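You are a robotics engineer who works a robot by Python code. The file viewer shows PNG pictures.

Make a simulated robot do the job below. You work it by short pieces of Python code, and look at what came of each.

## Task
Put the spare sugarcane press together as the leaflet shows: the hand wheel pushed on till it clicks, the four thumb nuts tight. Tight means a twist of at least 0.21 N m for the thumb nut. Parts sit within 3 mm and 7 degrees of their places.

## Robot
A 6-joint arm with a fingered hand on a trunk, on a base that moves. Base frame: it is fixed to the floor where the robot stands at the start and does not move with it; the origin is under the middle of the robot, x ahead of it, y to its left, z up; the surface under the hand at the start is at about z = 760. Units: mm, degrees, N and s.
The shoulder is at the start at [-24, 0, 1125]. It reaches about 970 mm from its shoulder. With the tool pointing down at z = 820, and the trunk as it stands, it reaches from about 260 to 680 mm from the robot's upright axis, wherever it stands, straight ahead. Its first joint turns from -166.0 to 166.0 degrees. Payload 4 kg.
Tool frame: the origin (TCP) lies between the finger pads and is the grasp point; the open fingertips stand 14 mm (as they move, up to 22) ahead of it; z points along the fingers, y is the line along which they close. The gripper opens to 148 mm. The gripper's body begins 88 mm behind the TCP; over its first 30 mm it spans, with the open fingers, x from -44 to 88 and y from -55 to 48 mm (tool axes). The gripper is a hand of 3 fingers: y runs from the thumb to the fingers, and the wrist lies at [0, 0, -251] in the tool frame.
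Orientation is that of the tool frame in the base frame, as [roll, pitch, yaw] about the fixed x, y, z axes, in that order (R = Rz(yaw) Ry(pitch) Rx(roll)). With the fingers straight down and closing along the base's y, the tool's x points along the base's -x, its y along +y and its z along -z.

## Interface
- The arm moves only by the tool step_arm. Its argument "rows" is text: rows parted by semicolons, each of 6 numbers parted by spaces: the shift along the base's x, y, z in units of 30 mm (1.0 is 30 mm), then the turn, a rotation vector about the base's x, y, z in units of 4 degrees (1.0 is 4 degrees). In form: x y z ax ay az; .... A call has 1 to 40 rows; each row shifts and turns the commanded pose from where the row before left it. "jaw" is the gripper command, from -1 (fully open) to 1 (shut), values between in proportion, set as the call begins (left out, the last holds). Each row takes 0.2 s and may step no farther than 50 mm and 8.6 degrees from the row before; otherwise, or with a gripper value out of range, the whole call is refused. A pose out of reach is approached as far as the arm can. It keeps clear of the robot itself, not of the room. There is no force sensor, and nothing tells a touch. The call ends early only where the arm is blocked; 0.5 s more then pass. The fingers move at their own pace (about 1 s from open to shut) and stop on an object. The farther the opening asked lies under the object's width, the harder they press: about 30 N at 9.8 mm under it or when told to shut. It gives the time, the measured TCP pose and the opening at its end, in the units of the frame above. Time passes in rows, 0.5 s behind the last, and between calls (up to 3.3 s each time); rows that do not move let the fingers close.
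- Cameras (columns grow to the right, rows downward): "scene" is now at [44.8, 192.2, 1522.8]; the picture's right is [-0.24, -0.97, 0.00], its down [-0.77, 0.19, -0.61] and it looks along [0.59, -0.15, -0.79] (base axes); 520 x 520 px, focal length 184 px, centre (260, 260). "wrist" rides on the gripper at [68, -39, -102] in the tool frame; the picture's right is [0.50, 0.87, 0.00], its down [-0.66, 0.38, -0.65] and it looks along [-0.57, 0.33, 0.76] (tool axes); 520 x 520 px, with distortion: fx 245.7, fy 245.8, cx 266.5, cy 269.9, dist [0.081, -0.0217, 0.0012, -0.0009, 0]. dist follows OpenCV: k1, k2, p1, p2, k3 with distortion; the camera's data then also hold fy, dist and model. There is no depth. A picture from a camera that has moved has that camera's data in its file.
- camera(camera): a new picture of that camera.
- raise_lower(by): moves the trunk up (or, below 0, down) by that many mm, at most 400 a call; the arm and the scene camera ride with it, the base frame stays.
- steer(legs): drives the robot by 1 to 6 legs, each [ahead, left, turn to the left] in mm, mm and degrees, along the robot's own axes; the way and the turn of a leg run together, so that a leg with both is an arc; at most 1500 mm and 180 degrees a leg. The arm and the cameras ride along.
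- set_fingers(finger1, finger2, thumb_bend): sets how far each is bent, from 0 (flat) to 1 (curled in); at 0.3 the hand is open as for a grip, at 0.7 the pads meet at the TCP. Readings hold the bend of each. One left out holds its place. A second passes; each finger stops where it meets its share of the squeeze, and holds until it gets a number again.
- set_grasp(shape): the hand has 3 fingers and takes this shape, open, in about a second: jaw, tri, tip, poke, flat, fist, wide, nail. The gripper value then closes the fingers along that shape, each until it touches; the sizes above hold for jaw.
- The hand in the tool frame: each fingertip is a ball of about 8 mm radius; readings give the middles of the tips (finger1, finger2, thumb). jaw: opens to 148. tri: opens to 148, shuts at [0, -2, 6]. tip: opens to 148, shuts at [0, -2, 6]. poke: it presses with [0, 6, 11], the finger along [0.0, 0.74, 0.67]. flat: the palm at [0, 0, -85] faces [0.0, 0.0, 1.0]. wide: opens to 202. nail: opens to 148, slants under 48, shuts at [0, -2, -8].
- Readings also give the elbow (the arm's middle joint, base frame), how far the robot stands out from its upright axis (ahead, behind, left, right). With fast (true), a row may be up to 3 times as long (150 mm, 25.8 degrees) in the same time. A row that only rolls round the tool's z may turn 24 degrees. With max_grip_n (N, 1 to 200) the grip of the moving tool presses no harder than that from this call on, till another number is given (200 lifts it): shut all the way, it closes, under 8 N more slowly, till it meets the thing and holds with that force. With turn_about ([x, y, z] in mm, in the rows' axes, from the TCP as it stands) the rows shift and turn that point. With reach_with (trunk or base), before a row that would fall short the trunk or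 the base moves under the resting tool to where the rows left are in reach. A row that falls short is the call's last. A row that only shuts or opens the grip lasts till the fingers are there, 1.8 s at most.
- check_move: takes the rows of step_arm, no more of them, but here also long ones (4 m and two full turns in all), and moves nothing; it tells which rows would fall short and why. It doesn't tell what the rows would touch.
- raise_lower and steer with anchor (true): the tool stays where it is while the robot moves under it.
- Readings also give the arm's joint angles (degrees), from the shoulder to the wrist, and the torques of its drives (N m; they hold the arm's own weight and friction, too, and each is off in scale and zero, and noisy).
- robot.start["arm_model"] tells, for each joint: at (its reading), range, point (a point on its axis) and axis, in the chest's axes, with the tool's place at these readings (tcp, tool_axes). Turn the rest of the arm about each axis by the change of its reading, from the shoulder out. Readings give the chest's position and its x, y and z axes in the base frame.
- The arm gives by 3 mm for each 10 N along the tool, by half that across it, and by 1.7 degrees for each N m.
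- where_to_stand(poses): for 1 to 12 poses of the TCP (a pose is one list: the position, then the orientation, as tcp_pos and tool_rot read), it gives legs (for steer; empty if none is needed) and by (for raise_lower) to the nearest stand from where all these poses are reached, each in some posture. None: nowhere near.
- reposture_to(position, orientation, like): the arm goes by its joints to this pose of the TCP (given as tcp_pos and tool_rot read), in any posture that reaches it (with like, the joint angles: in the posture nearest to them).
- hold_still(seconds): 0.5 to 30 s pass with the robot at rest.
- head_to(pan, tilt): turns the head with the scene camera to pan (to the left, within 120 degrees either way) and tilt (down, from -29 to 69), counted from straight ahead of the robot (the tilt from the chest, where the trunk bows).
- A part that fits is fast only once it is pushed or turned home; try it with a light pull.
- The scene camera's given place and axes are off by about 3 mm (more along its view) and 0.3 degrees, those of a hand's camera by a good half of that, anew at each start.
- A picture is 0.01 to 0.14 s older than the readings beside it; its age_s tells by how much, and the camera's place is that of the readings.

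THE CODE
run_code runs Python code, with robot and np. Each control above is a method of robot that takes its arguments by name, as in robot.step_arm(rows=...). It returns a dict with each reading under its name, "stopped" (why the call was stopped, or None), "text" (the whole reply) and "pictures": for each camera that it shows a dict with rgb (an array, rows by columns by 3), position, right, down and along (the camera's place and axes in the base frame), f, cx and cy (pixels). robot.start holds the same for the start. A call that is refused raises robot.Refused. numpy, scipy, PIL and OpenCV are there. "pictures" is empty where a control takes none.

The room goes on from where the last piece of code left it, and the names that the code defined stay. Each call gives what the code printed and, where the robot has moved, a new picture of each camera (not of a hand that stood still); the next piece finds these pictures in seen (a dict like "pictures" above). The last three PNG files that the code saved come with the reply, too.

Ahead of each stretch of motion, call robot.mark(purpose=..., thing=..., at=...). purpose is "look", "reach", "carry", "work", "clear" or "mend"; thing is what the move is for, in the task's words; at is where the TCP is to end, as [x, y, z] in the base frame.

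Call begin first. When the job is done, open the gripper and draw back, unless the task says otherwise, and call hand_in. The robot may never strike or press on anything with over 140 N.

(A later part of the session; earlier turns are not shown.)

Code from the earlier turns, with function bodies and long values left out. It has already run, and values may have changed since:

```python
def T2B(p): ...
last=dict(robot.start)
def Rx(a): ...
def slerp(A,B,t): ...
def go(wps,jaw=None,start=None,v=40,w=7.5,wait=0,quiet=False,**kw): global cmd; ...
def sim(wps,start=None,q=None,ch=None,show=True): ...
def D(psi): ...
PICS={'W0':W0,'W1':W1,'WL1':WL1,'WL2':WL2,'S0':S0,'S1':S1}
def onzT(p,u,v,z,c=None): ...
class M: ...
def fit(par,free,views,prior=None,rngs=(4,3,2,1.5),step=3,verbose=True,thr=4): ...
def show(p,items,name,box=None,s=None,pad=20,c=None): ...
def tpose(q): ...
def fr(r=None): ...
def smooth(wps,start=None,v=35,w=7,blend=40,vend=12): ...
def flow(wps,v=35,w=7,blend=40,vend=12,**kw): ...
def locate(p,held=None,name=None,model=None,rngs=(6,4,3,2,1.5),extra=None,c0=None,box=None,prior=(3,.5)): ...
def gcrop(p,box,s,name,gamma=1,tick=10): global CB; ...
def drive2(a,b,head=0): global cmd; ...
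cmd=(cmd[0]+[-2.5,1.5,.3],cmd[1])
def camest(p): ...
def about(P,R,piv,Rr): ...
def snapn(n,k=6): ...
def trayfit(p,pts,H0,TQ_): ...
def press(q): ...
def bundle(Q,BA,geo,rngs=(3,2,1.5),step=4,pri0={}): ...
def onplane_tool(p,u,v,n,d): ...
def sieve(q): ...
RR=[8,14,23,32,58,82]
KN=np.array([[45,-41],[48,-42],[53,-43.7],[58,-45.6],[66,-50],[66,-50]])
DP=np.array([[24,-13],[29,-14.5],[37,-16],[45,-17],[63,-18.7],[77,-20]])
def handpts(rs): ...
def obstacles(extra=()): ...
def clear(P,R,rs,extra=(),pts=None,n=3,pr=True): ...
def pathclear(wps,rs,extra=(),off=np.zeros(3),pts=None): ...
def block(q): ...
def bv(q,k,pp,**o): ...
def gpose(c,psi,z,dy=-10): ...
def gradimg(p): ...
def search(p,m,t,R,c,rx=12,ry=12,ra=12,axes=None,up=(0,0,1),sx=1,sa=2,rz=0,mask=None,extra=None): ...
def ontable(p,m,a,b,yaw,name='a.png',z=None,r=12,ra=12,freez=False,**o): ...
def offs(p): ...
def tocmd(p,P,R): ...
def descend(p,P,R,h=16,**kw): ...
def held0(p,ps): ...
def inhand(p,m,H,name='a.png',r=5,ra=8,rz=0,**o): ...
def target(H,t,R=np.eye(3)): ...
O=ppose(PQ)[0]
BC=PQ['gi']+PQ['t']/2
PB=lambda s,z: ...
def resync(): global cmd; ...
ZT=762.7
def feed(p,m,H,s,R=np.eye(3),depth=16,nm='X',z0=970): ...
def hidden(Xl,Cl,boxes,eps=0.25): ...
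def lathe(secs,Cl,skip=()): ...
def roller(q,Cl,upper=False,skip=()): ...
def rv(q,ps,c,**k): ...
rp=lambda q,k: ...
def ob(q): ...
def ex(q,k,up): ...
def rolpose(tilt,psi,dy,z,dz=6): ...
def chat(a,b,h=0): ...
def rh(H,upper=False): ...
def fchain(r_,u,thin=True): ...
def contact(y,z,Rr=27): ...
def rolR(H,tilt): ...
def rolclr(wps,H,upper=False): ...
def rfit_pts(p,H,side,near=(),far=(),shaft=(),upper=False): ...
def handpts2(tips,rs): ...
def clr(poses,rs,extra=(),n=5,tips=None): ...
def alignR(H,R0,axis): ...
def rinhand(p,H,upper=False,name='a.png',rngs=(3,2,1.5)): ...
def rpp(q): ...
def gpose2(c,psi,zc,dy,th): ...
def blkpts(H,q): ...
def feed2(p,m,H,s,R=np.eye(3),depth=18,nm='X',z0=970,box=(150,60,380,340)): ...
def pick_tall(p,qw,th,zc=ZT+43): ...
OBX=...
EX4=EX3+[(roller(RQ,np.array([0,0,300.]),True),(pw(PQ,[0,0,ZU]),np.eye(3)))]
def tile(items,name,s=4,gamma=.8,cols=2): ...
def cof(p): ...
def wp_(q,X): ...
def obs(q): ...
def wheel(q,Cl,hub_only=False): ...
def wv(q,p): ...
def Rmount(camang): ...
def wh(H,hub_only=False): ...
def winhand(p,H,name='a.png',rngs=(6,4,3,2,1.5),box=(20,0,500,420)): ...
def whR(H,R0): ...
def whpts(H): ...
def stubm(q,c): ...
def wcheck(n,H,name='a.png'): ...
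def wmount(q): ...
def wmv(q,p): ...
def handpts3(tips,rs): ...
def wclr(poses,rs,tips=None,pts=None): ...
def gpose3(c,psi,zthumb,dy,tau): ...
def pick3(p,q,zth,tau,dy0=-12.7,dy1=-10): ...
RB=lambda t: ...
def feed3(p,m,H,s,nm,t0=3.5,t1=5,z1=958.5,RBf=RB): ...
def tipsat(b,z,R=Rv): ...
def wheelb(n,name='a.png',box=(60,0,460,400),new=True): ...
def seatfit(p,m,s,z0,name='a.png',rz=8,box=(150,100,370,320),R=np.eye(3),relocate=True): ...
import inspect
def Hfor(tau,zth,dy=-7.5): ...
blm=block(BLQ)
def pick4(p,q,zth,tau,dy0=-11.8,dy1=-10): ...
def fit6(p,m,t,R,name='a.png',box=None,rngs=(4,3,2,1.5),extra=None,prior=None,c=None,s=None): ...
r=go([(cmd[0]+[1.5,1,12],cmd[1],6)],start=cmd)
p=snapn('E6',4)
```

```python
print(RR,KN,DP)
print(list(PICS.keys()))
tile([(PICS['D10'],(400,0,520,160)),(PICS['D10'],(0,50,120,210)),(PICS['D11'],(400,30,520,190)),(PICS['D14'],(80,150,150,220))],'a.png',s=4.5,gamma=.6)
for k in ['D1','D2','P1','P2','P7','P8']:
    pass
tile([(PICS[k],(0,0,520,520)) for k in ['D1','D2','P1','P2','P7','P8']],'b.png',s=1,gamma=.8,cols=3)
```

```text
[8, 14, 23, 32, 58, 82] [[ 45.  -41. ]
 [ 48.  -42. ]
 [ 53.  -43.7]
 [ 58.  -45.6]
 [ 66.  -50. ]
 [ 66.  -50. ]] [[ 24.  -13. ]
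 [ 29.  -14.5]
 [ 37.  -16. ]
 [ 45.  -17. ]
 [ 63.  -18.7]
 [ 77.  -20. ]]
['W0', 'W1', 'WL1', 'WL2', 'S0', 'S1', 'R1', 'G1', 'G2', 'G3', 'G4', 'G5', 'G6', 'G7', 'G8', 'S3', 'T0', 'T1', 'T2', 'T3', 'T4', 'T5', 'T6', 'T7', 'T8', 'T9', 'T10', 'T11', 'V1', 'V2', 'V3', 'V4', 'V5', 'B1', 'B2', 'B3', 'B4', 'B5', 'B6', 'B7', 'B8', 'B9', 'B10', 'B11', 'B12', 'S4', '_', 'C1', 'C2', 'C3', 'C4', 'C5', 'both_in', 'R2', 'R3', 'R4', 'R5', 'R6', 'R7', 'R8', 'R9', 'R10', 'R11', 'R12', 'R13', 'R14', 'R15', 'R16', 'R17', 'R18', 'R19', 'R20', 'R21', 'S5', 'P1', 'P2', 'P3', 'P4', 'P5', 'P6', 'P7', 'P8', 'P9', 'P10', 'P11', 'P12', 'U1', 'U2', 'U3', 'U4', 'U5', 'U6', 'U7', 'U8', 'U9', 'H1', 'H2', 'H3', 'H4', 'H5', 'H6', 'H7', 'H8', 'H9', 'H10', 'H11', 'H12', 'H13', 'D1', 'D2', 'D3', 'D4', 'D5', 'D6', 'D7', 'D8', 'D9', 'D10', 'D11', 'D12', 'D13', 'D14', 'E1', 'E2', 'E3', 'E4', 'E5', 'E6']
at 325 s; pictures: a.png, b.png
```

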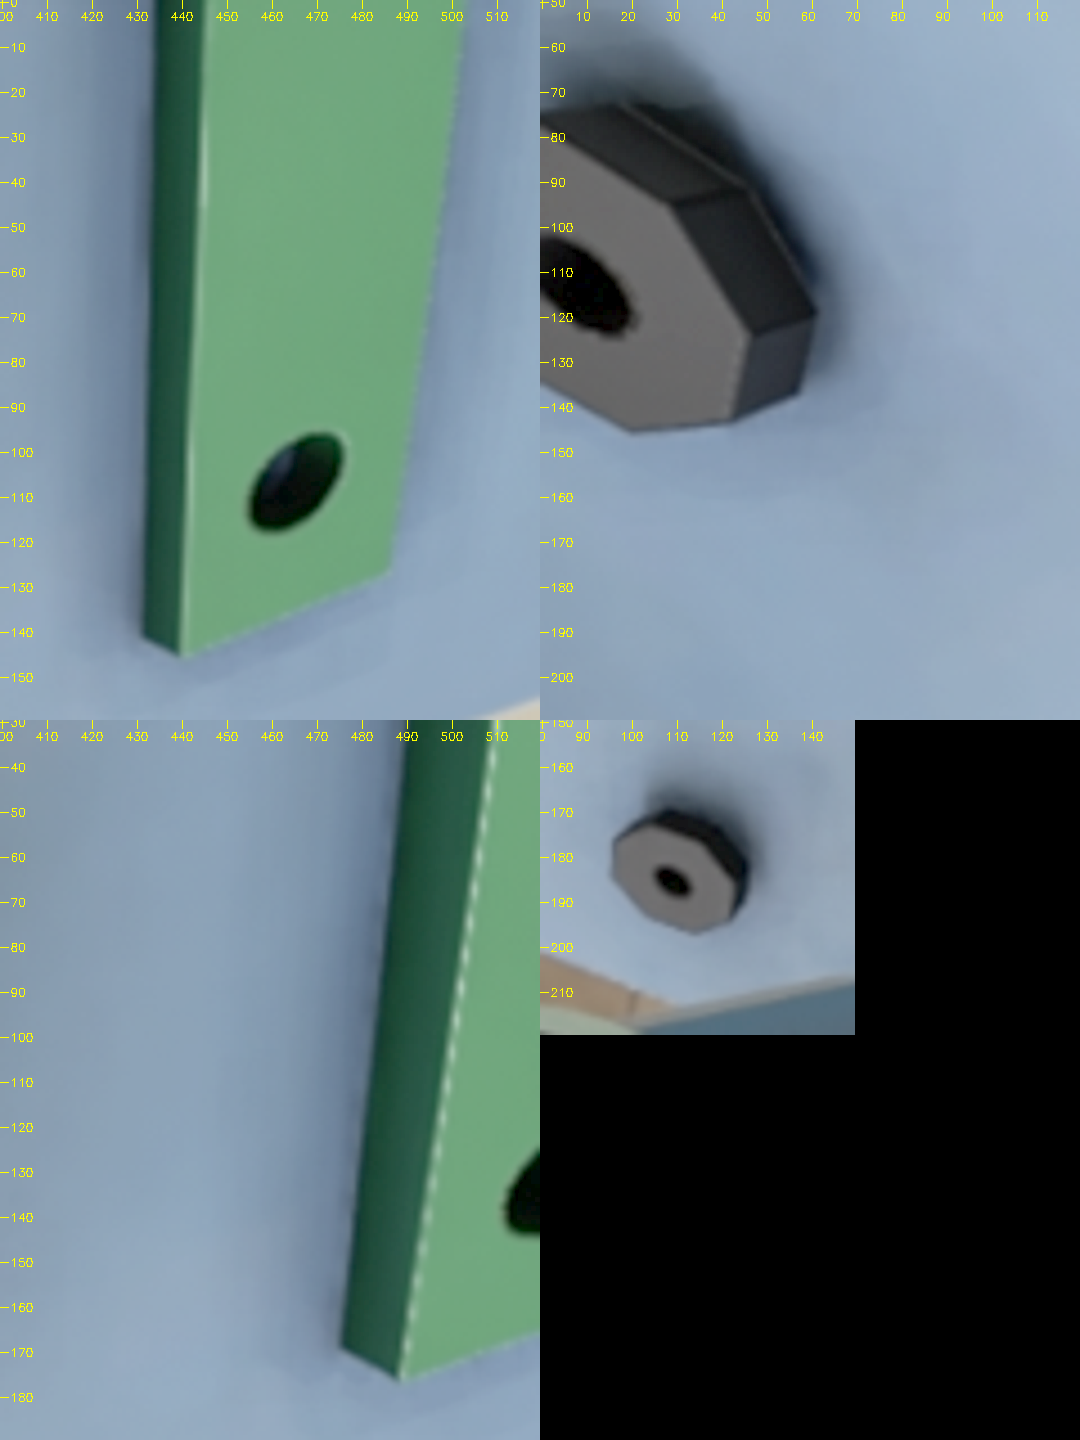

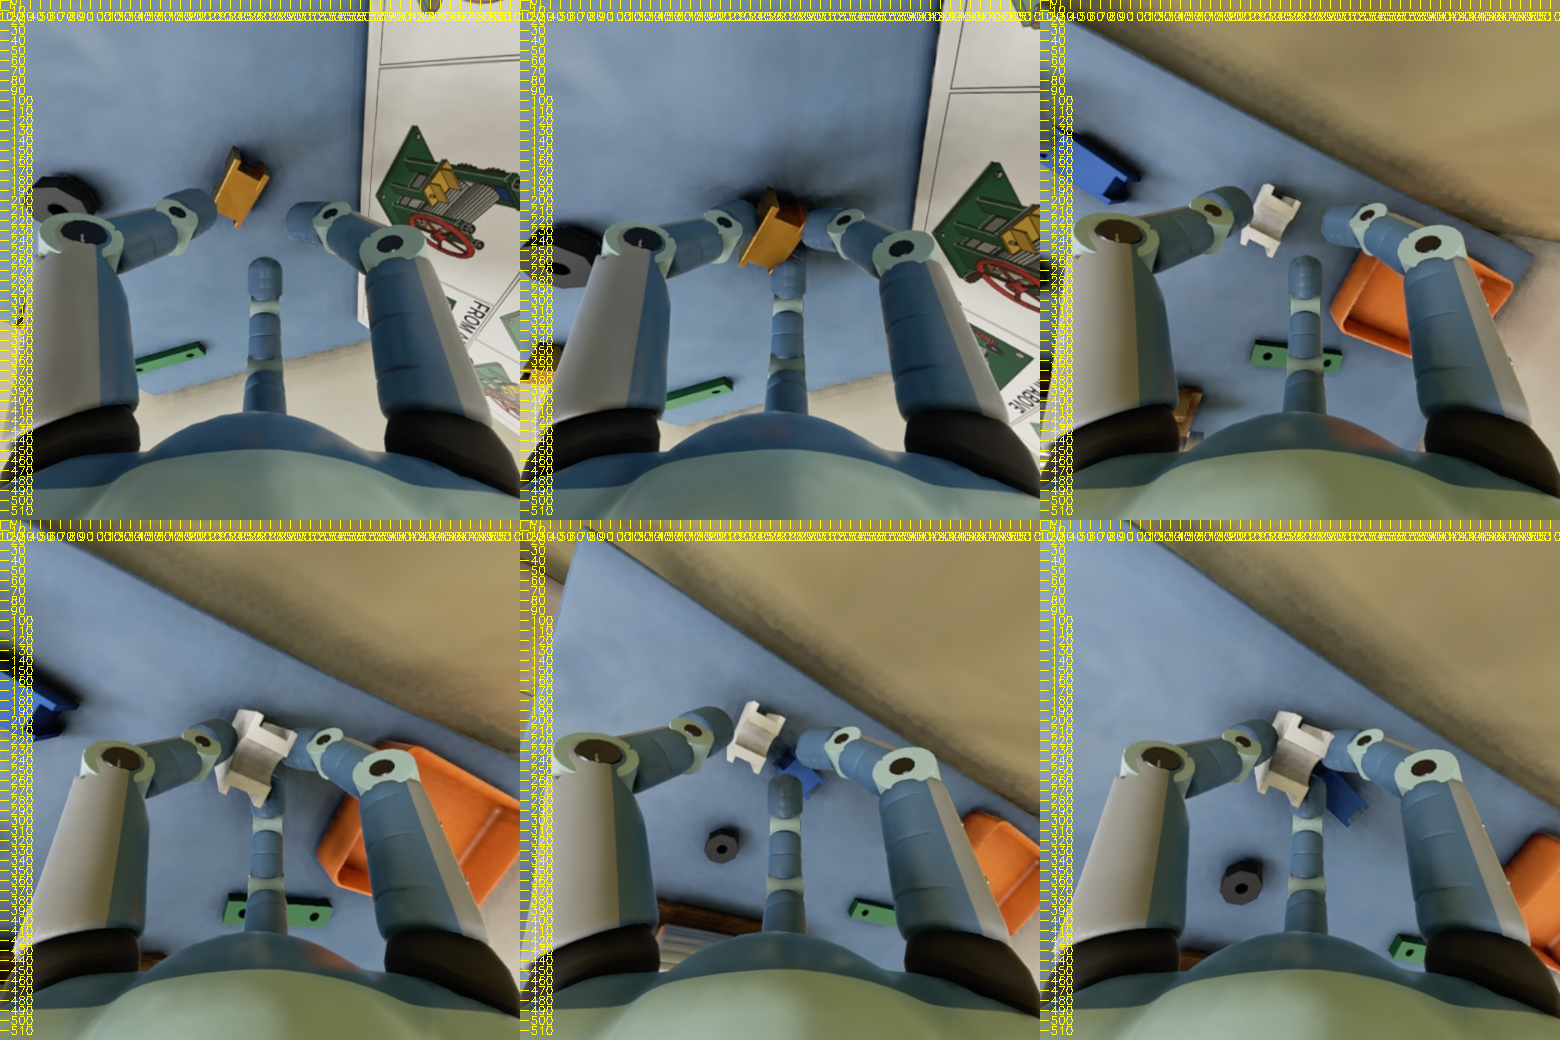

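```python
def barm_(q):
    m=M();L,W,T=q['L'],q['W'],q['T']
    for z in (0,T): m.poly([(-L,-W,z),(L,-W,z),(L,W,z),(-L,W,z)])
    for x in(-L,L):
        for y in (-W,W): m.seg.append((np.array([x,y,0.]),np.array([x,y,T])))
    t=np.arange(16)*np.pi/8
    for e in(1,-1): m.poly(np.c_[e*q['hd']+q['hr']*np.cos(t),q['hr']*np.sin(t),np.full(16,T+.02)])
    m.occ(-L,L,-W,W,0,T);return m
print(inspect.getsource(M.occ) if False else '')
for k,uv in [('D10',[(440,145.5),(486,126),(465.5,107)]),('P1',[(228,356),(289,364)])]:
    p=PICS[k];c=camest(p)
    for u in uv: print(k,onzT(p,*u,ZT+8,c))
BQ=dict(L=49,W=11.5,T=8,hd=32,hr=4.7)
p=PICS['D10'];c=camest(p);h=onzT(p,465.5,107,ZT+8,c)
q=dict(BQ,a=h[0]+32,b=h[1],z=ZT,yaw=0.)
q=fit(q,['a','b','yaw','W','T','L','hr'],[(PICS[k],lambda q,k=k:(barm_(q),tpose(q),camest(PICS[k])),{}) for k in ('D10',)],step=1,rngs=(10,6,4,3,2,1.5))
show(p,[(barm_(q),tpose(q),c)],'a.png',box=(400,0,520,160),s=6);qb2=q
```

```text
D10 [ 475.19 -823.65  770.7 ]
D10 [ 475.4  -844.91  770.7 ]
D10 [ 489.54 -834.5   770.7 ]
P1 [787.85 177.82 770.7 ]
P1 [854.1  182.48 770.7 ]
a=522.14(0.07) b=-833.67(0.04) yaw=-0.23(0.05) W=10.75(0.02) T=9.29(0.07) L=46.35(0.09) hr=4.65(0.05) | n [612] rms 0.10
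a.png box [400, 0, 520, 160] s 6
at 325 s; pictures: a.png
```

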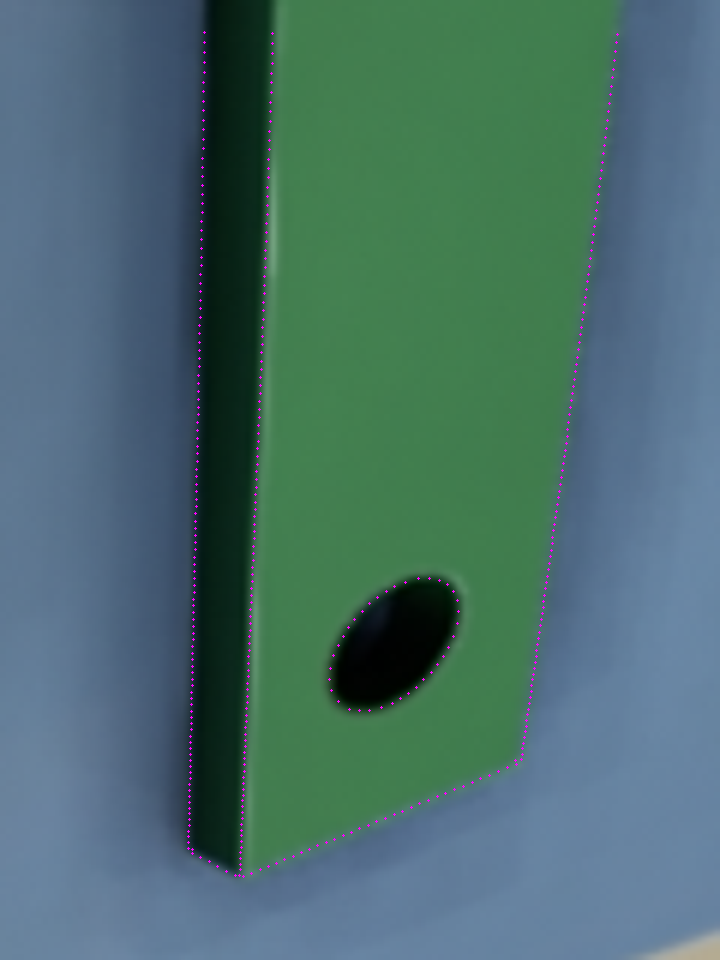

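```python
BQ=dict(L=46.6,W=10.75,T=9.3,hd=32,hr=4.65);barm=barm_(BQ)
def nutm_(q,collar=False):
    m=M();R_=q['R'];t=np.arange(8)*np.pi/4+np.pi/8;z0,z1=q['z0'],q['z1']
    for z in (z0,z1): m.poly(np.c_[R_*np.cos(t),R_*np.sin(t),np.full(8,z)])
    for a in t: m.seg.append((np.array([R_*np.cos(a),R_*np.sin(a),z0]),np.array([R_*np.cos(a),R_*np.sin(a),z1])))
    tt=np.arange(16)*np.pi/8;m.poly(np.c_[q['hr']*np.cos(tt),q['hr']*np.sin(tt),np.full(16,z1+.02)])
    f=R_*np.cos(np.pi/8)*.99;e=R_*np.sin(np.pi/8)*.99;g=(f+e)/2
    m.occ(-f,f,-e,e,z0,z1);m.occ(-e,e,-f,f,z0,z1);m.occ(-g,g,-g,g,z0,z1)
    if collar: m.poly(np.c_[q['rc']*np.cos(tt),q['rc']*np.sin(tt),np.full(16,0)])
    return m
NQ=dict(R=16,z0=6,z1=16,hr=4,rc=10)
obs=[('D10',(10,113)),('D11',None),('D1',(62,207)),('D2',(42,270)),('P7',(201,329)),('P8',(201,368)),('D14',(109,185.5)),('E6',None)]
for k,u in obs:
    if u: print(k,onzT(PICS[k],*u,ZT+16,camest(PICS[k])),camest(PICS[k])[0])
tile([(PICS['D1'],(10,160,120,250)),(PICS['D2'],(0,210,110,300)),(PICS['D11'],(0,90,110,200)),(PICS['P8'],(160,320,250,400))],'a.png',s=6,gamma=.45)
```

```text
D10 [ 577.82 -630.44  778.7 ] [ 553.26 -750.07  922.8 ]
D1 [ 579.85 -627.97  778.7 ] [ 691.01 -576.18  919.95]
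D2 [ 576.95 -631.32  778.7 ] [ 691.57 -571.66  880.08]
P7 [597.89 202.51 778.7 ] [553.5  316.78 979.4 ]
P8 [597.61 202.09 778.7 ] [550.8  320.14 933.89]
D14 [ 494.23 -166.07  778.7 ] [ 697.45 -252.23 1078.04]
at 325 s; pictures: a.png
```

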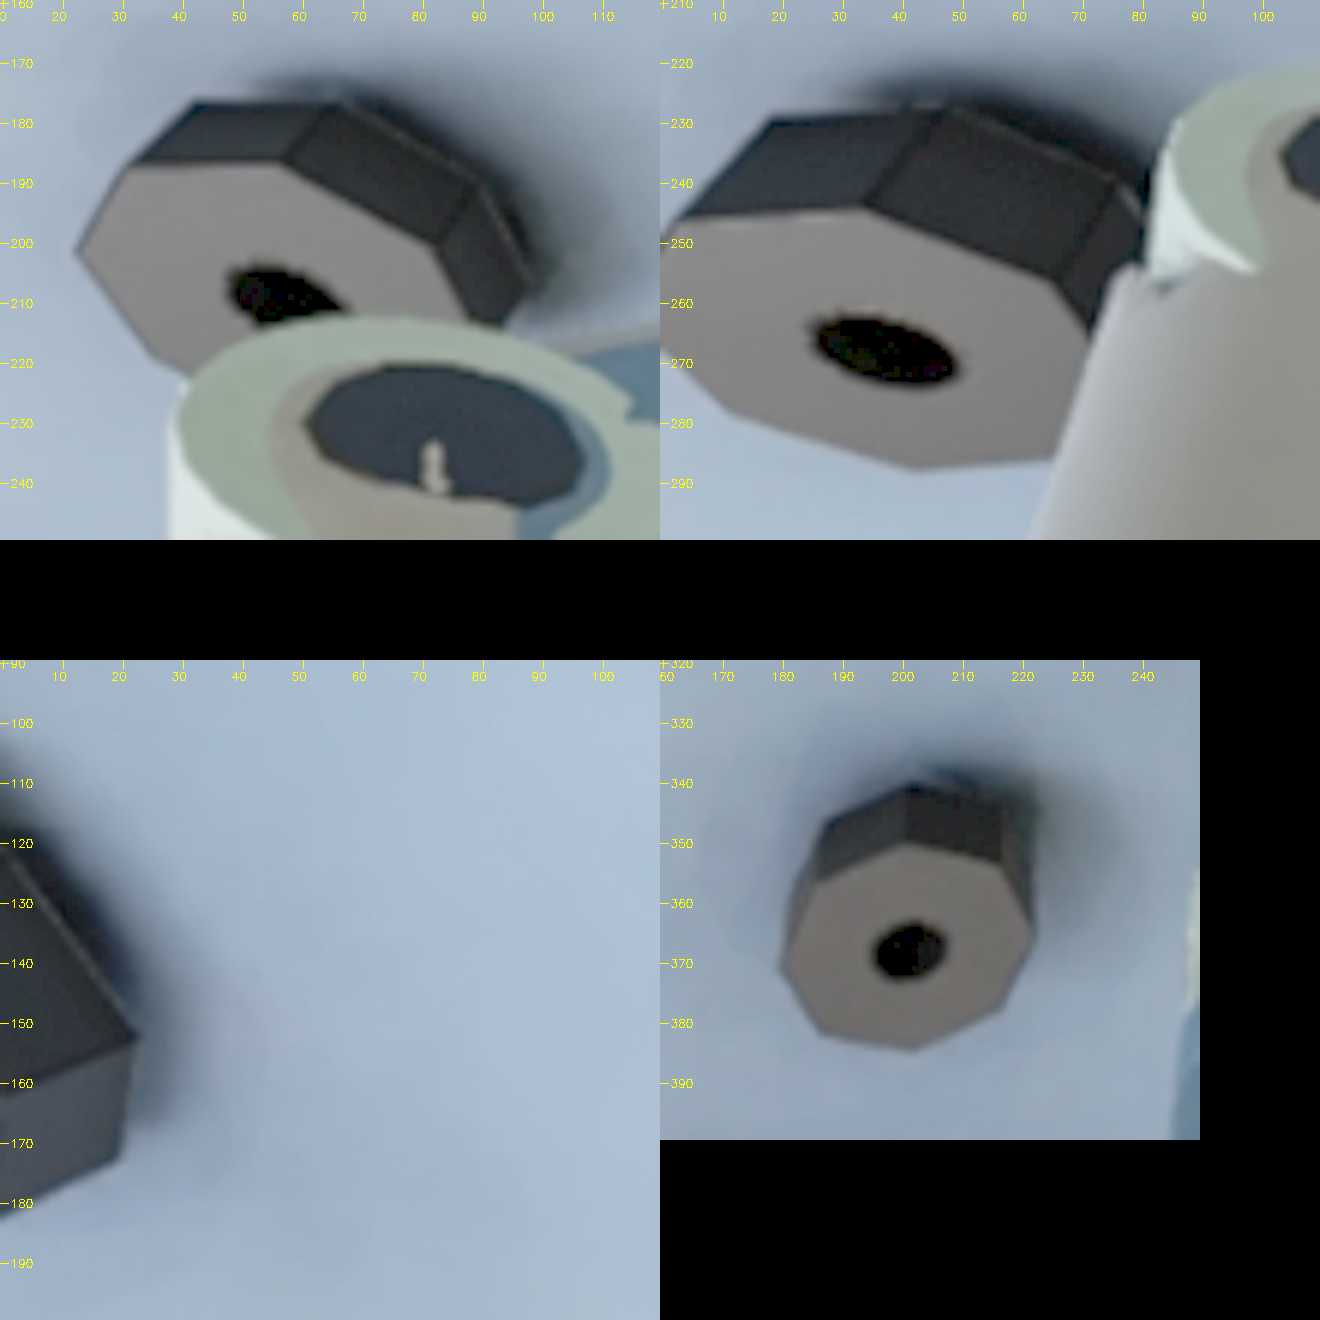

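```python
p=PICS['D10'];c=camest(p)
t,R=search(p,nutm_(dict(NQ,R=17,z0=5,z1=16)),np.array([577.8,-630.4,ZT]),np.eye(3),c,4,4,24,sa=3)
q=dict(NQ,R=17,z0=5,a=t[0],b=t[1],z=ZT,yaw=np.degrees(np.arctan2(R[1,0],R[0,0])));print(q)
for k in ('D10','D1','D2'):
    for s_ in 'ab': q[k+s_]=0.
def vw(k): 
    def f(q):
        t,R=tpose(q);return nutm_(q),(t+[q[k+'a'],q[k+'b'],0],R),camest(PICS[k])
    return f
q=fit(q,['a','b','yaw','R','z0','z1','hr']+[k+s_ for k in ('D10','D1','D2') for s_ in 'ab'],[(PICS[k],vw(k),{}) for k in ('D10','D1','D2')],step=1,rngs=(8,6,4,3,2,1.5),prior={k+s_:.15 for k in ('D10','D1','D2') for s_ in 'ab'})
show(PICS['D10'],[vw('D10')(q)],'a.png',pad=12,s=8);show(PICS['D2'],[vw('D2')(q)],'b.png',pad=12,s=8);qn4=q
```

```text
{'R': 17, 'z0': 5, 'z1': 16, 'hr': 4, 'rc': 10, 'a': np.float64(579.8), 'b': np.float64(-629.4), 'z': 762.7, 'yaw': np.float64(-15.000000000000002)}
a=577.26(0.11) b=-629.47(0.09) yaw=-16.71(0.25) R=14.91(0.02) z0=-2.15(0.14) z1=16.61(0.11) hr=4.52(0.04) D10a=0.66(0.12) D10b=-0.58(0.13) D1a=-0.46(0.10) D1b=0.47(0.10) D2a=-0.20(0.11) D2b=0.11(0.10) | n [350, 308, 395] rms 0.28
a.png box [0, 59, 79, 158] s 8
b.png box [0, 208, 102, 300] s 8
at 325 s; pictures: a.png, b.png
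```

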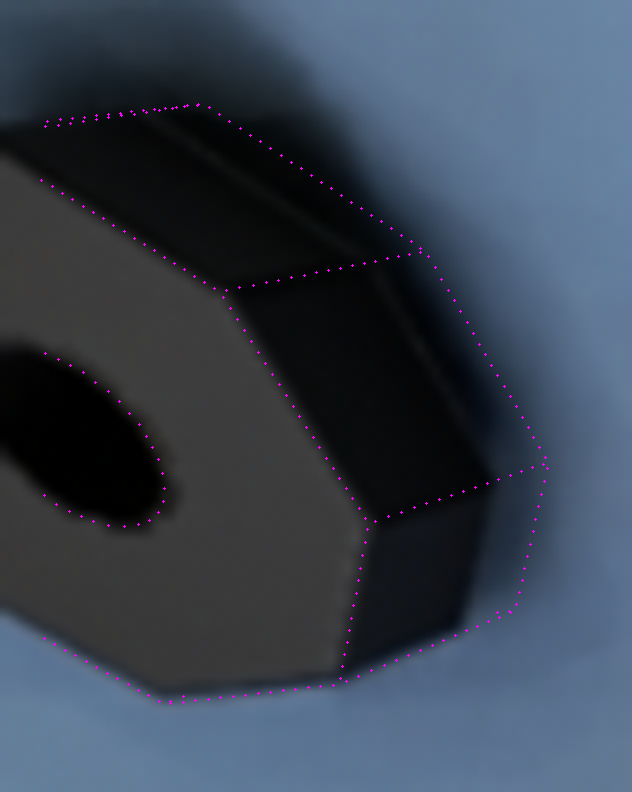

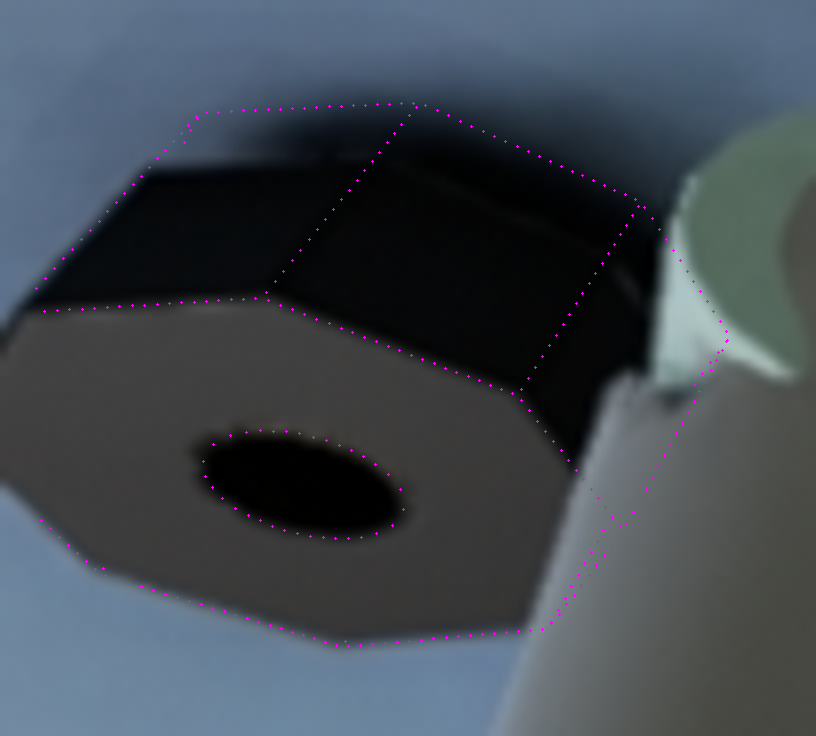

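```python
q['z0']=4.2
q=fit(q,['a','b','yaw','R','z0','z1','hr']+[k+s_ for k in ('D10','D1','D2') for s_ in 'ab'],[(PICS[k],vw(k),{}) for k in ('D10','D1','D2')],step=1,rngs=(2,1.5,1.2),prior={k+s_:.15 for k in ('D10','D1','D2') for s_ in 'ab'})
show(PICS['D10'],[vw('D10')(q)],'a.png',pad=12,s=8);qn4=q
p=PICS['P1'];c=camest(p);qb1=ontable(p,barm,821,180,4,name='b.png',r=5,ra=6)
```

```text
a=577.22(0.11) b=-629.45(0.09) yaw=-17.52(0.26) R=14.91(0.03) z0=3.76(0.14) z1=16.58(0.11) hr=4.50(0.04) D10a=0.75(0.12) D10b=-0.65(0.13) D1a=-0.50(0.10) D1b=0.53(0.10) D2a=-0.25(0.11) D2b=0.12(0.11) | n [319, 272, 327] rms 0.18
a.png box [0, 60, 73, 158] s 8
a=818.22(0.11) b=181.79(0.09) yaw=5.17(0.14) | n [196] rms 0.20
b.png box [197, 326, 314, 384] s 8
at 325 s; pictures: a.png, b.png
```

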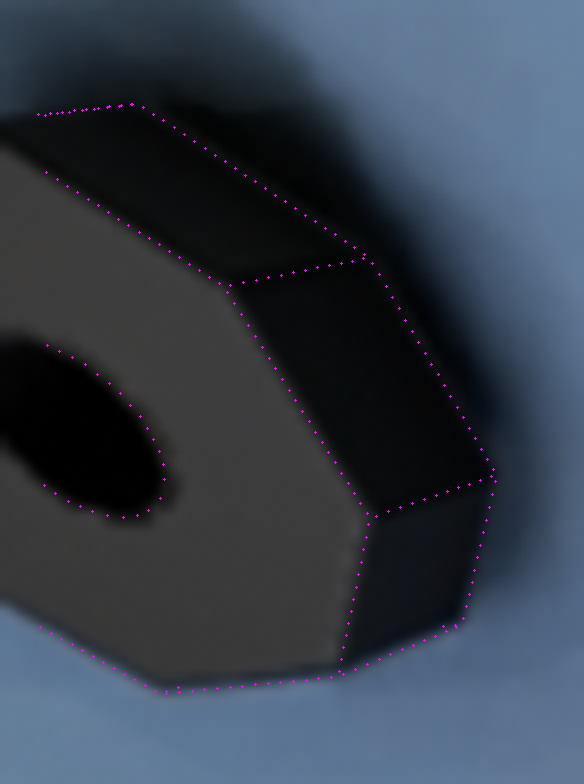

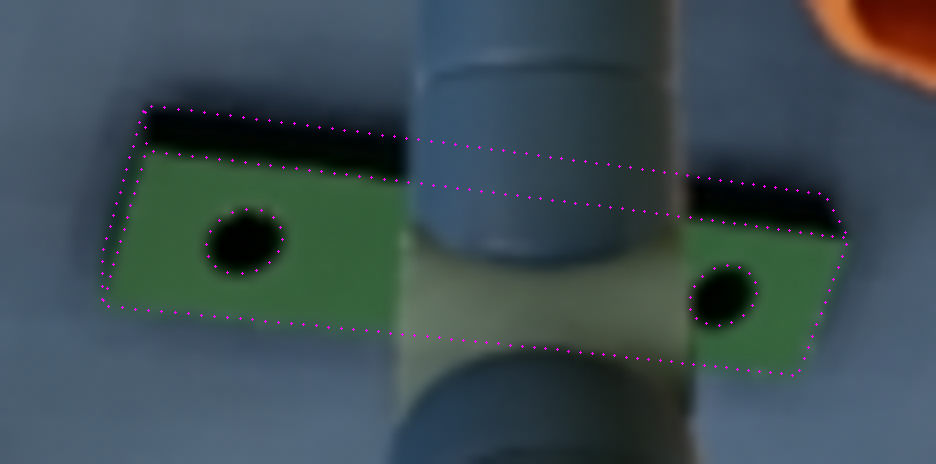

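```python
NQ=dict(R=14.9,z0=3.8,z1=16.6,hr=4.5,rc=10);nutm=nutm_(NQ)
OBX+= [('blueR',(-19.6,19.6,-89.8,-68.4,925,968))]
wps=[(cmd[0]+[0,5,22],cmd[1]),(np.array([628,-395,1050.]),D(-160)@Rx(-8))]
S=smooth(wps,cmd,30,7,20,9);tips=np.array(last['fingertips']);rs=fr()[:,0];print(clr(S,rs,tips=tips),wclr(S,rs,tips))
robot.mark(purpose='clear',thing='blue block',at=T2B(wps[-1][0]).tolist())
r=flow(wps,v=30,w=7,blend=20,vend=9)
Ph,Rh=gpose3([631.3,293.2],-18.4,ZT+13,-11.8,5)
robot.mark(purpose='reach',thing='blue block',at=T2B(Ph).tolist())
drive2(290,-215);resync()
wps=[(np.array([620,120,1000.]),slerp(cmd[1],Rh,.65)),(Ph+[0,-6,125],Rh),(Ph+[0,0,48],Rh)]
sim(wps+[(Ph,Rh)],start=cmd)
S=smooth(wps,cmd,45,7.5,60,10);hp=handpts(rs);X=np.concatenate([hp[:,:3]@R.T+P for P,R,*_ in S+[(Ph,Rh)]]);print(len(S),(X[:,1]+np.tile(hp[:,3],len(S)+1)).max())
```

```text
[('stud/tip', 6.5), ('blueR/tip', 19.3), ('stud/mid', 21.1), ('uproll/tip', 23.1), ('post/tip', 23.3)] (5.4, 'tip', [16.0, -93.0, 1004.0])
t 327.0 tcpT [ 627.88 -396.03 1049.1 ] rotT [171.   -0.6  20.2] w 33.0 J [-12.9, -2.5, 0.0, 126.3, -14.2, 47.9, 91.8] base [ 290.67 -431.84] 16.5 chest [ 234.  -432.8 1129.6] [-275.0, 42.0]
  err [-0.12 -1.03 -0.9 ] [-0.73 -0.91  0.19]
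t 329.6 tcpT [ 627.08 -177.38 1048.  ] rotT [171.1  -0.6  20.3] w 33.0 J [-12.9, -2.5, 0.0, 126.3, -14.2, 47.9, 91.9] base [ 287.59 -212.4 ] 16.7 chest [ 234.66 -213.12 1128.9 ] [-275.0, 42.0]
  err [ 2.2  -2.32 -2.  ] fk [ 2.84 -1.21 -1.98] h -0.16
[ 620.  120. 1000.] [-46.67  18.11 108.87 -12.86  43.48  32.9 ] 
[634.85 297.88 908.66] [-54.19  45.63  76.93  -6.19  48.4  -14.15] 
[634.85 303.88 831.66] [-53.75  53.58  75.3   -6.8   42.08 -13.64] 
[634.85 303.88 783.66] [-53.28  58.73  73.7   -7.2   38.52 -13.53] 
26 349.8516111457516
at 330 s; pictures: scene, wrist
```

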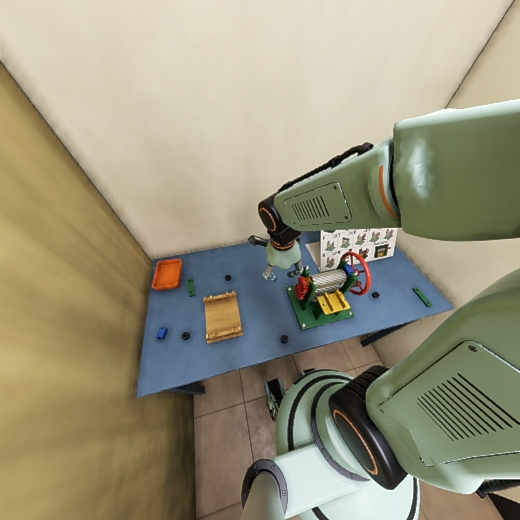

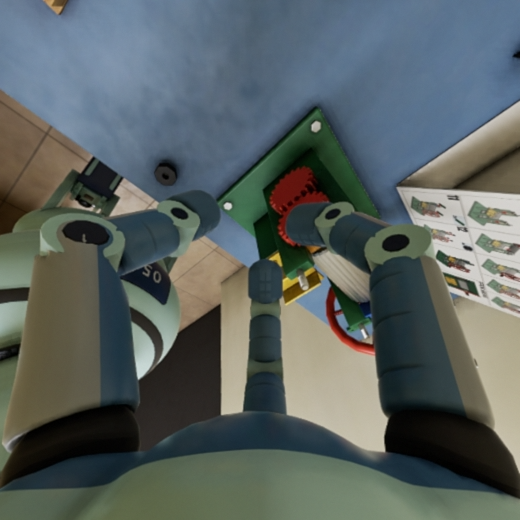

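```python
r=flow(wps,v=45,w=7.5,blend=60,vend=10)
p=snapn('E7',4);q=ontable(p,blm,631.3,293.2,-18.4,r=8,ra=8)
```

```text
t 335.3 tcpT [636.13 305.9  830.9 ] rotT [174.3  -0.8 161.5] w 33.1 J [-53.4, 53.5, 0.0, 75.5, -5.4, 41.2, -14.9] base [ 287.61 -211.99] 16.7 chest [ 234.32 -213.54 1129.6 ] [-275.0, 42.0]
  err [ 1.28  2.02 -0.76] [ 0.92  0.54 -0.1 ]
E7 cam-cmd [ 1.52  0.86 -0.89] [0.89, 0.5, -0.05] read-cmd [ 1.28  2.02 -0.76] fk-cmd [0.71 1.38 0.29] mean [ 0.84  1.42 -0.45]
a=628.80(0.06) b=292.40(0.04) yaw=-18.62(0.18) | n [345] rms 0.23
a.png box [199, 129, 282, 235] s 8
at 335 s; pictures: scene, wrist, a.png
```

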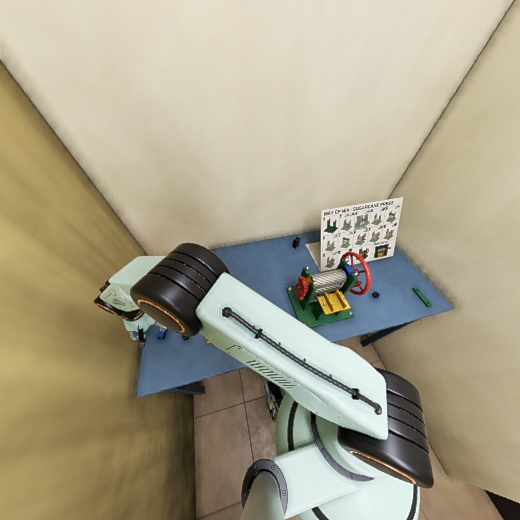

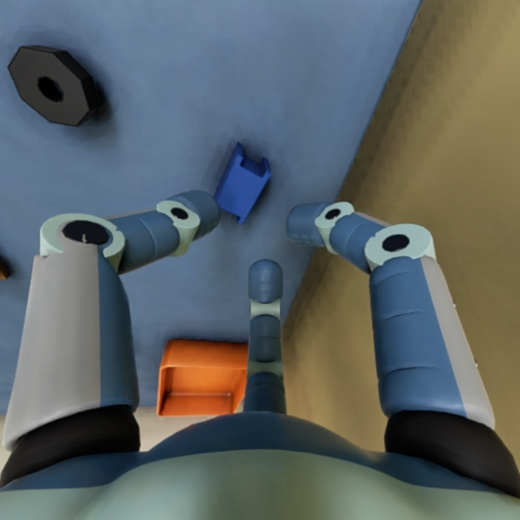

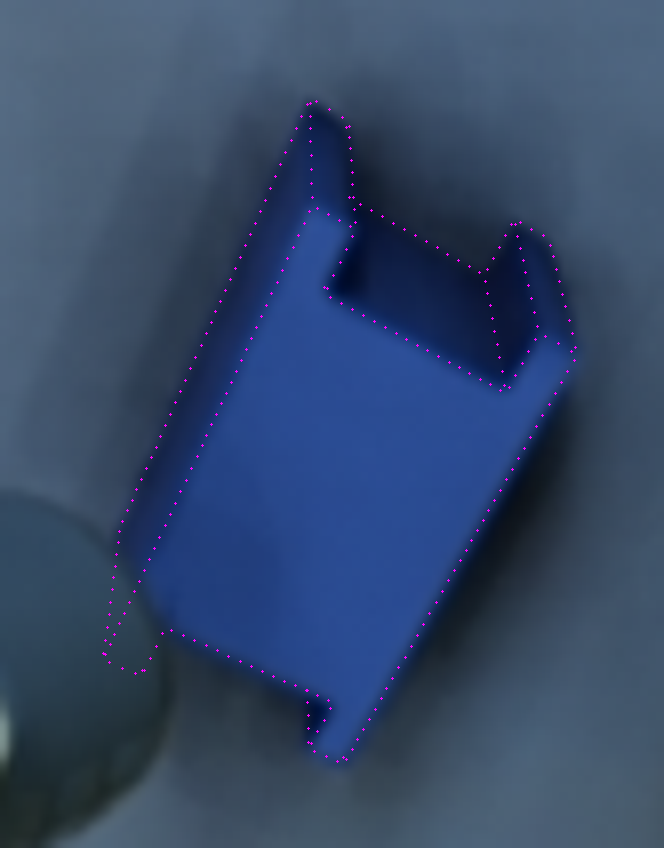

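```python
qn2=ontable(p,nutm,597.7,202.3,0,name='b.png',r=4,ra=24)
pick4(p,q,ZT+14,3)
p=snapn('E8');H0=held0(p,tpose(q));print(H0[0]);H=inhand(p,blm,(H0[0]+[0,2,0],H0[1]))
```

```text
a=597.57(0.02) b=202.70(0.03) yaw=2.93(0.29) | n [482] rms 0.29
b.png box [0, 32, 111, 137] s 8
t 336.8 tcpT [631.22 301.01 784.5 ] rotT [176.5  -0.2 161.5] w 33.1 J [-53.3, 59.0, 0.0, 73.0, -7.2, 40.5, -13.3] base [ 287.61 -211.99] 16.7 chest [ 234.2  -213.61 1129.6 ] [-275.0, 42.0]
  err [0.17 0.86 0.17] [1.16 0.38 0.09]
None [[17.8, 10.6, 6.1], [-18.0, 9.7, 6.6], [-0.2, -33.7, 5.5]]
bend [0.65, 0.65, 0.63] r,z [[16.8, 7.6], [16.5, 5.7], [23.0, 6.8]] w 20.8
[[13.7, 9.7, 7.6], [-13.4, 9.7, 5.7], [0.3, -23.0, 6.8]]
E8 cam-cmd [1.84 0.49 1.2 ] [1.07, 0.5, 0.19] read-cmd [0.2  0.95 0.57] fk-cmd [ 1.34 -0.8   0.62] mean [0.79 0.22 0.8 ]
[ 0.35 -9.73 21.93]
x=1.08(0.23) y=-7.92(0.18) z=22.11(0.41) u=-0.26(0.30) v=-0.56(0.33) w=0.60(0.38) | n [144] rms 0.20
a.png box [198, 161, 313, 295] s 8
H [ 1.08 -7.92 22.11] [ 2.86 -0.59  0.79]
at 338 s; pictures: scene, wrist, b.png, a.png
```

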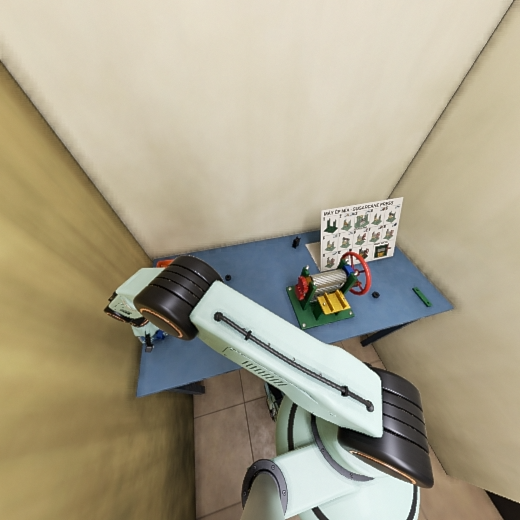

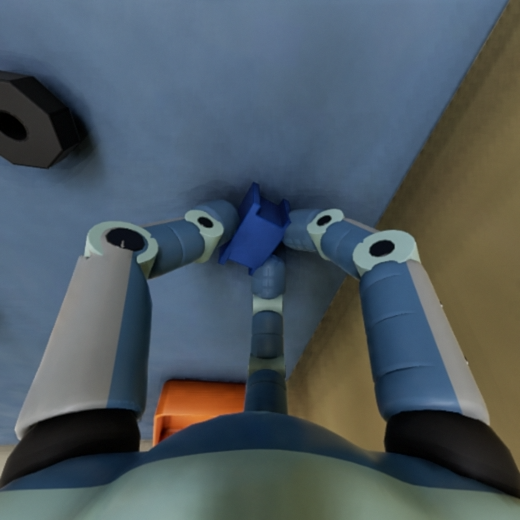

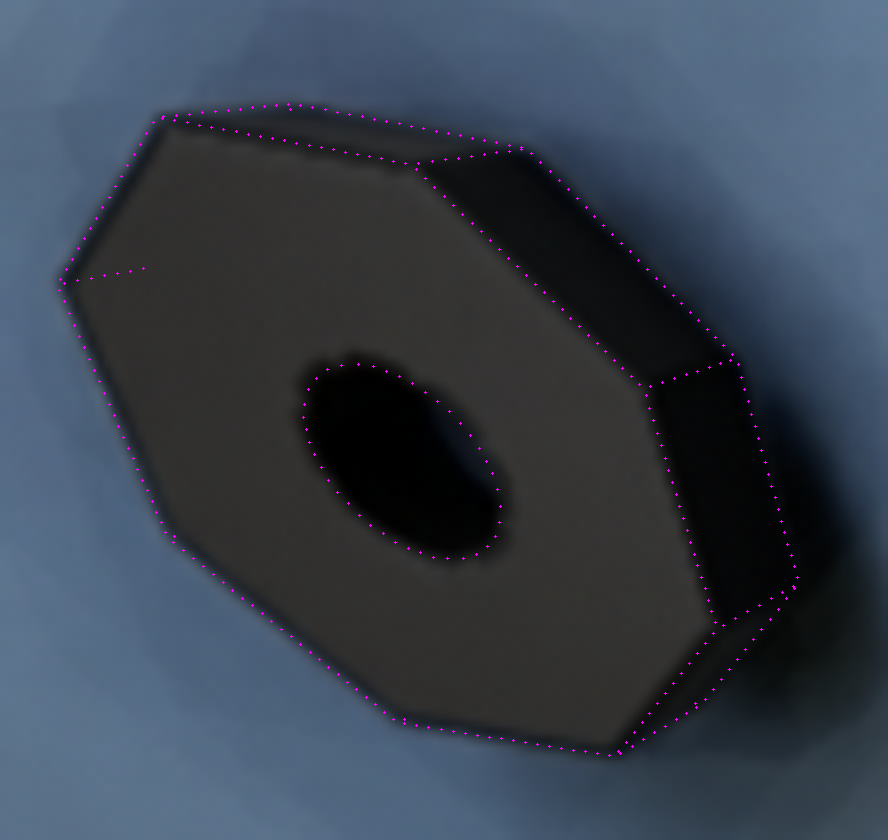

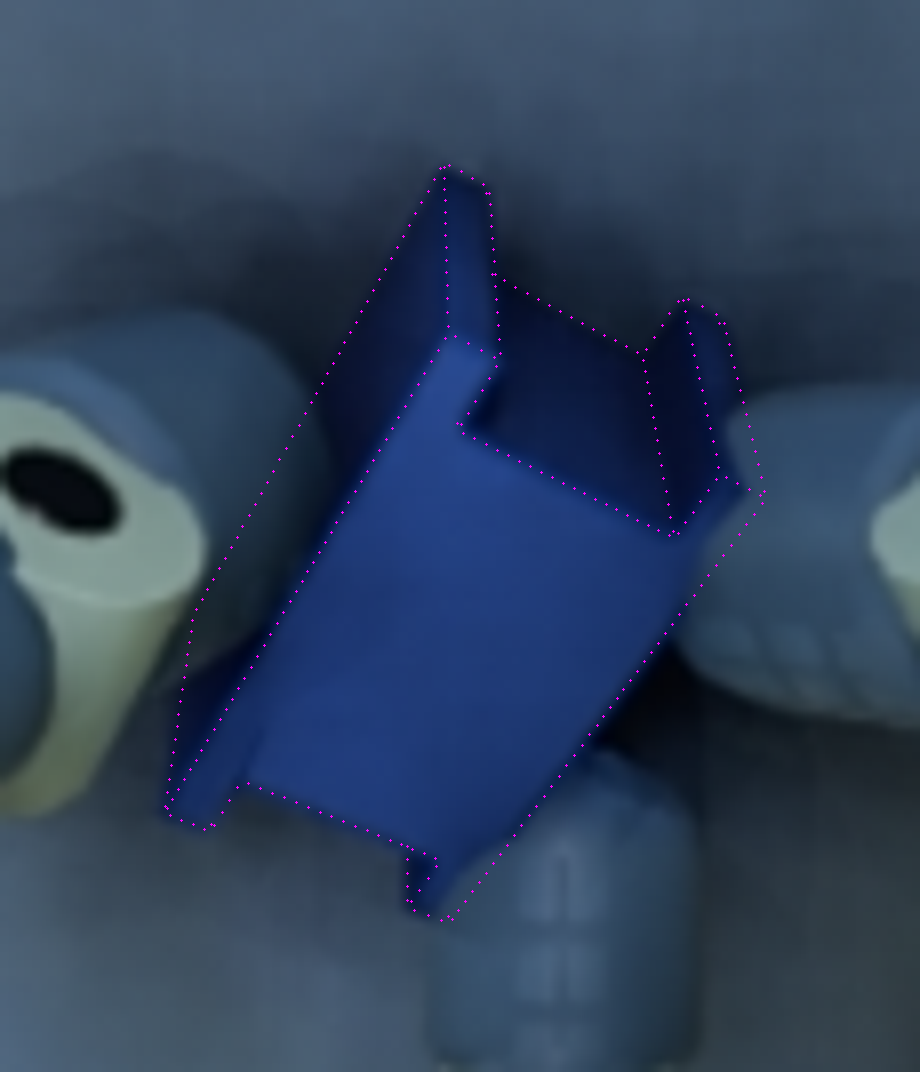

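```python
tips=np.array(last['fingertips']);rs=fr()[:,0]
Pt,Rt=target(H,(0,BC,977),np.eye(3));Pe,Re=target(H,(0,BC,957),np.eye(3))
wps=[(cmd[0]+[0,-8,70],cmd[1]),(np.array([632,60,1010.]),slerp(cmd[1],Rt,.5)),(Pt+[0,25,48],Rt),(Pt+[0,0,14],Rt),(Pt,Rt)]
sim(wps,start=cmd)
S=smooth(wps,cmd,45,7,60,9);c1=clr(S,rs,tips=tips);print(len(S),c1,clr([(Pe,Re)],rs,tips=tips))
assert c1[0][1]>3
robot.mark(purpose='carry',thing='blue block',at=T2B(Pe).tolist())
r=flow(wps,v=45,w=7,blend=60,vend=9);print(r['fingertips'])
p=snapn('E9',4);H=inhand(p,blm,H,'b.png',r=3,ra=4,rz=3)
locate(p,(blm,H),'a.png',rngs=(6,4,3,2,1.5),prior=(1.5,.25),extra=EX4,c0=camest(p))
```

```text
[631.05 292.15 854.33] [-54.13  51.11  76.09  -8.18  46.05 -12.28] 
[ 632.   60. 1010.] [-37.38  14.56 111.17  -3.77  46.41 -41.62] 
[ 633.62 -254.08 1047.46] [   8.51    0.12  122.53    4.97   50.97 -102.5 ] 
[ 633.62 -279.08 1013.46] [  12.35    4.09  124.24    6.     45.61 -107.39] 
[ 633.62 -279.08  999.46] [  12.28    5.6   125.12    6.25   43.24 -107.69] 
21 [('stud/tip', 8.9), ('post/tip', 17.4), ('stud/mid', 18.4), ('upgear/tip', 25.7), ('uproll/tip', 28.6)] [('post/tip', 2.4), ('upgear/tip', 5.7), ('stud/tip', 7.6), ('stud/mid', 8.3), ('uproll/tip', 8.6)]
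t 342.8 tcpT [ 634.26 -277.67  999.6 ] rotT [ 176.    -1.4 -179.5] w 20.3 J [12.6, 6.1, 0.0, 124.2, 7.3, 44.7, -108.5] base [ 287.61 -211.99] 16.7 chest [ 234.22 -213.51 1129.6 ] [-275.0, 42.0]
  err [0.64 1.41 0.14] [ 1.13  0.84 -0.25]
[[13.2, 10.2, 6.0], [-12.8, 9.7, 6.3], [0.3, -23.0, 6.8]]
E9 cam-cmd [2.76 1.06 0.86] [0.84, 0.75, -0.07] read-cmd [0.64 1.41 0.14] fk-cmd [0.99 1.52 1.2 ] mean [1.13 1.33 0.73]
x=1.11(0.17) y=-7.86(0.14) z=20.57(0.33) u=-2.24(0.28) v=0.19(0.29) w=0.40(0.25) | n [154] rms 0.19
b.png box [196, 162, 312, 297] s 8
H [ 1.11 -7.86 20.57] [ 0.63 -0.37  1.19]
Ax=2.18(0.24) Ay=-0.07(0.25) Az=0.57(0.35) Au=0.42(0.06) Av=0.29(0.05) Aw=-0.38(0.12) | n [226] rms 0.43
tool [ 636.72 -277.49 1000.77] tool-cmd [3.09, 1.59, 1.31] [1.01, 0.81, -0.43]
held rel press [2.73, 81.07, 979.75] [3.23, 1.07, -0.82]
a.png box [0, 0, 362, 297] s 3.31
at 343 s; pictures: scene, wrist, b.png, a.png
```

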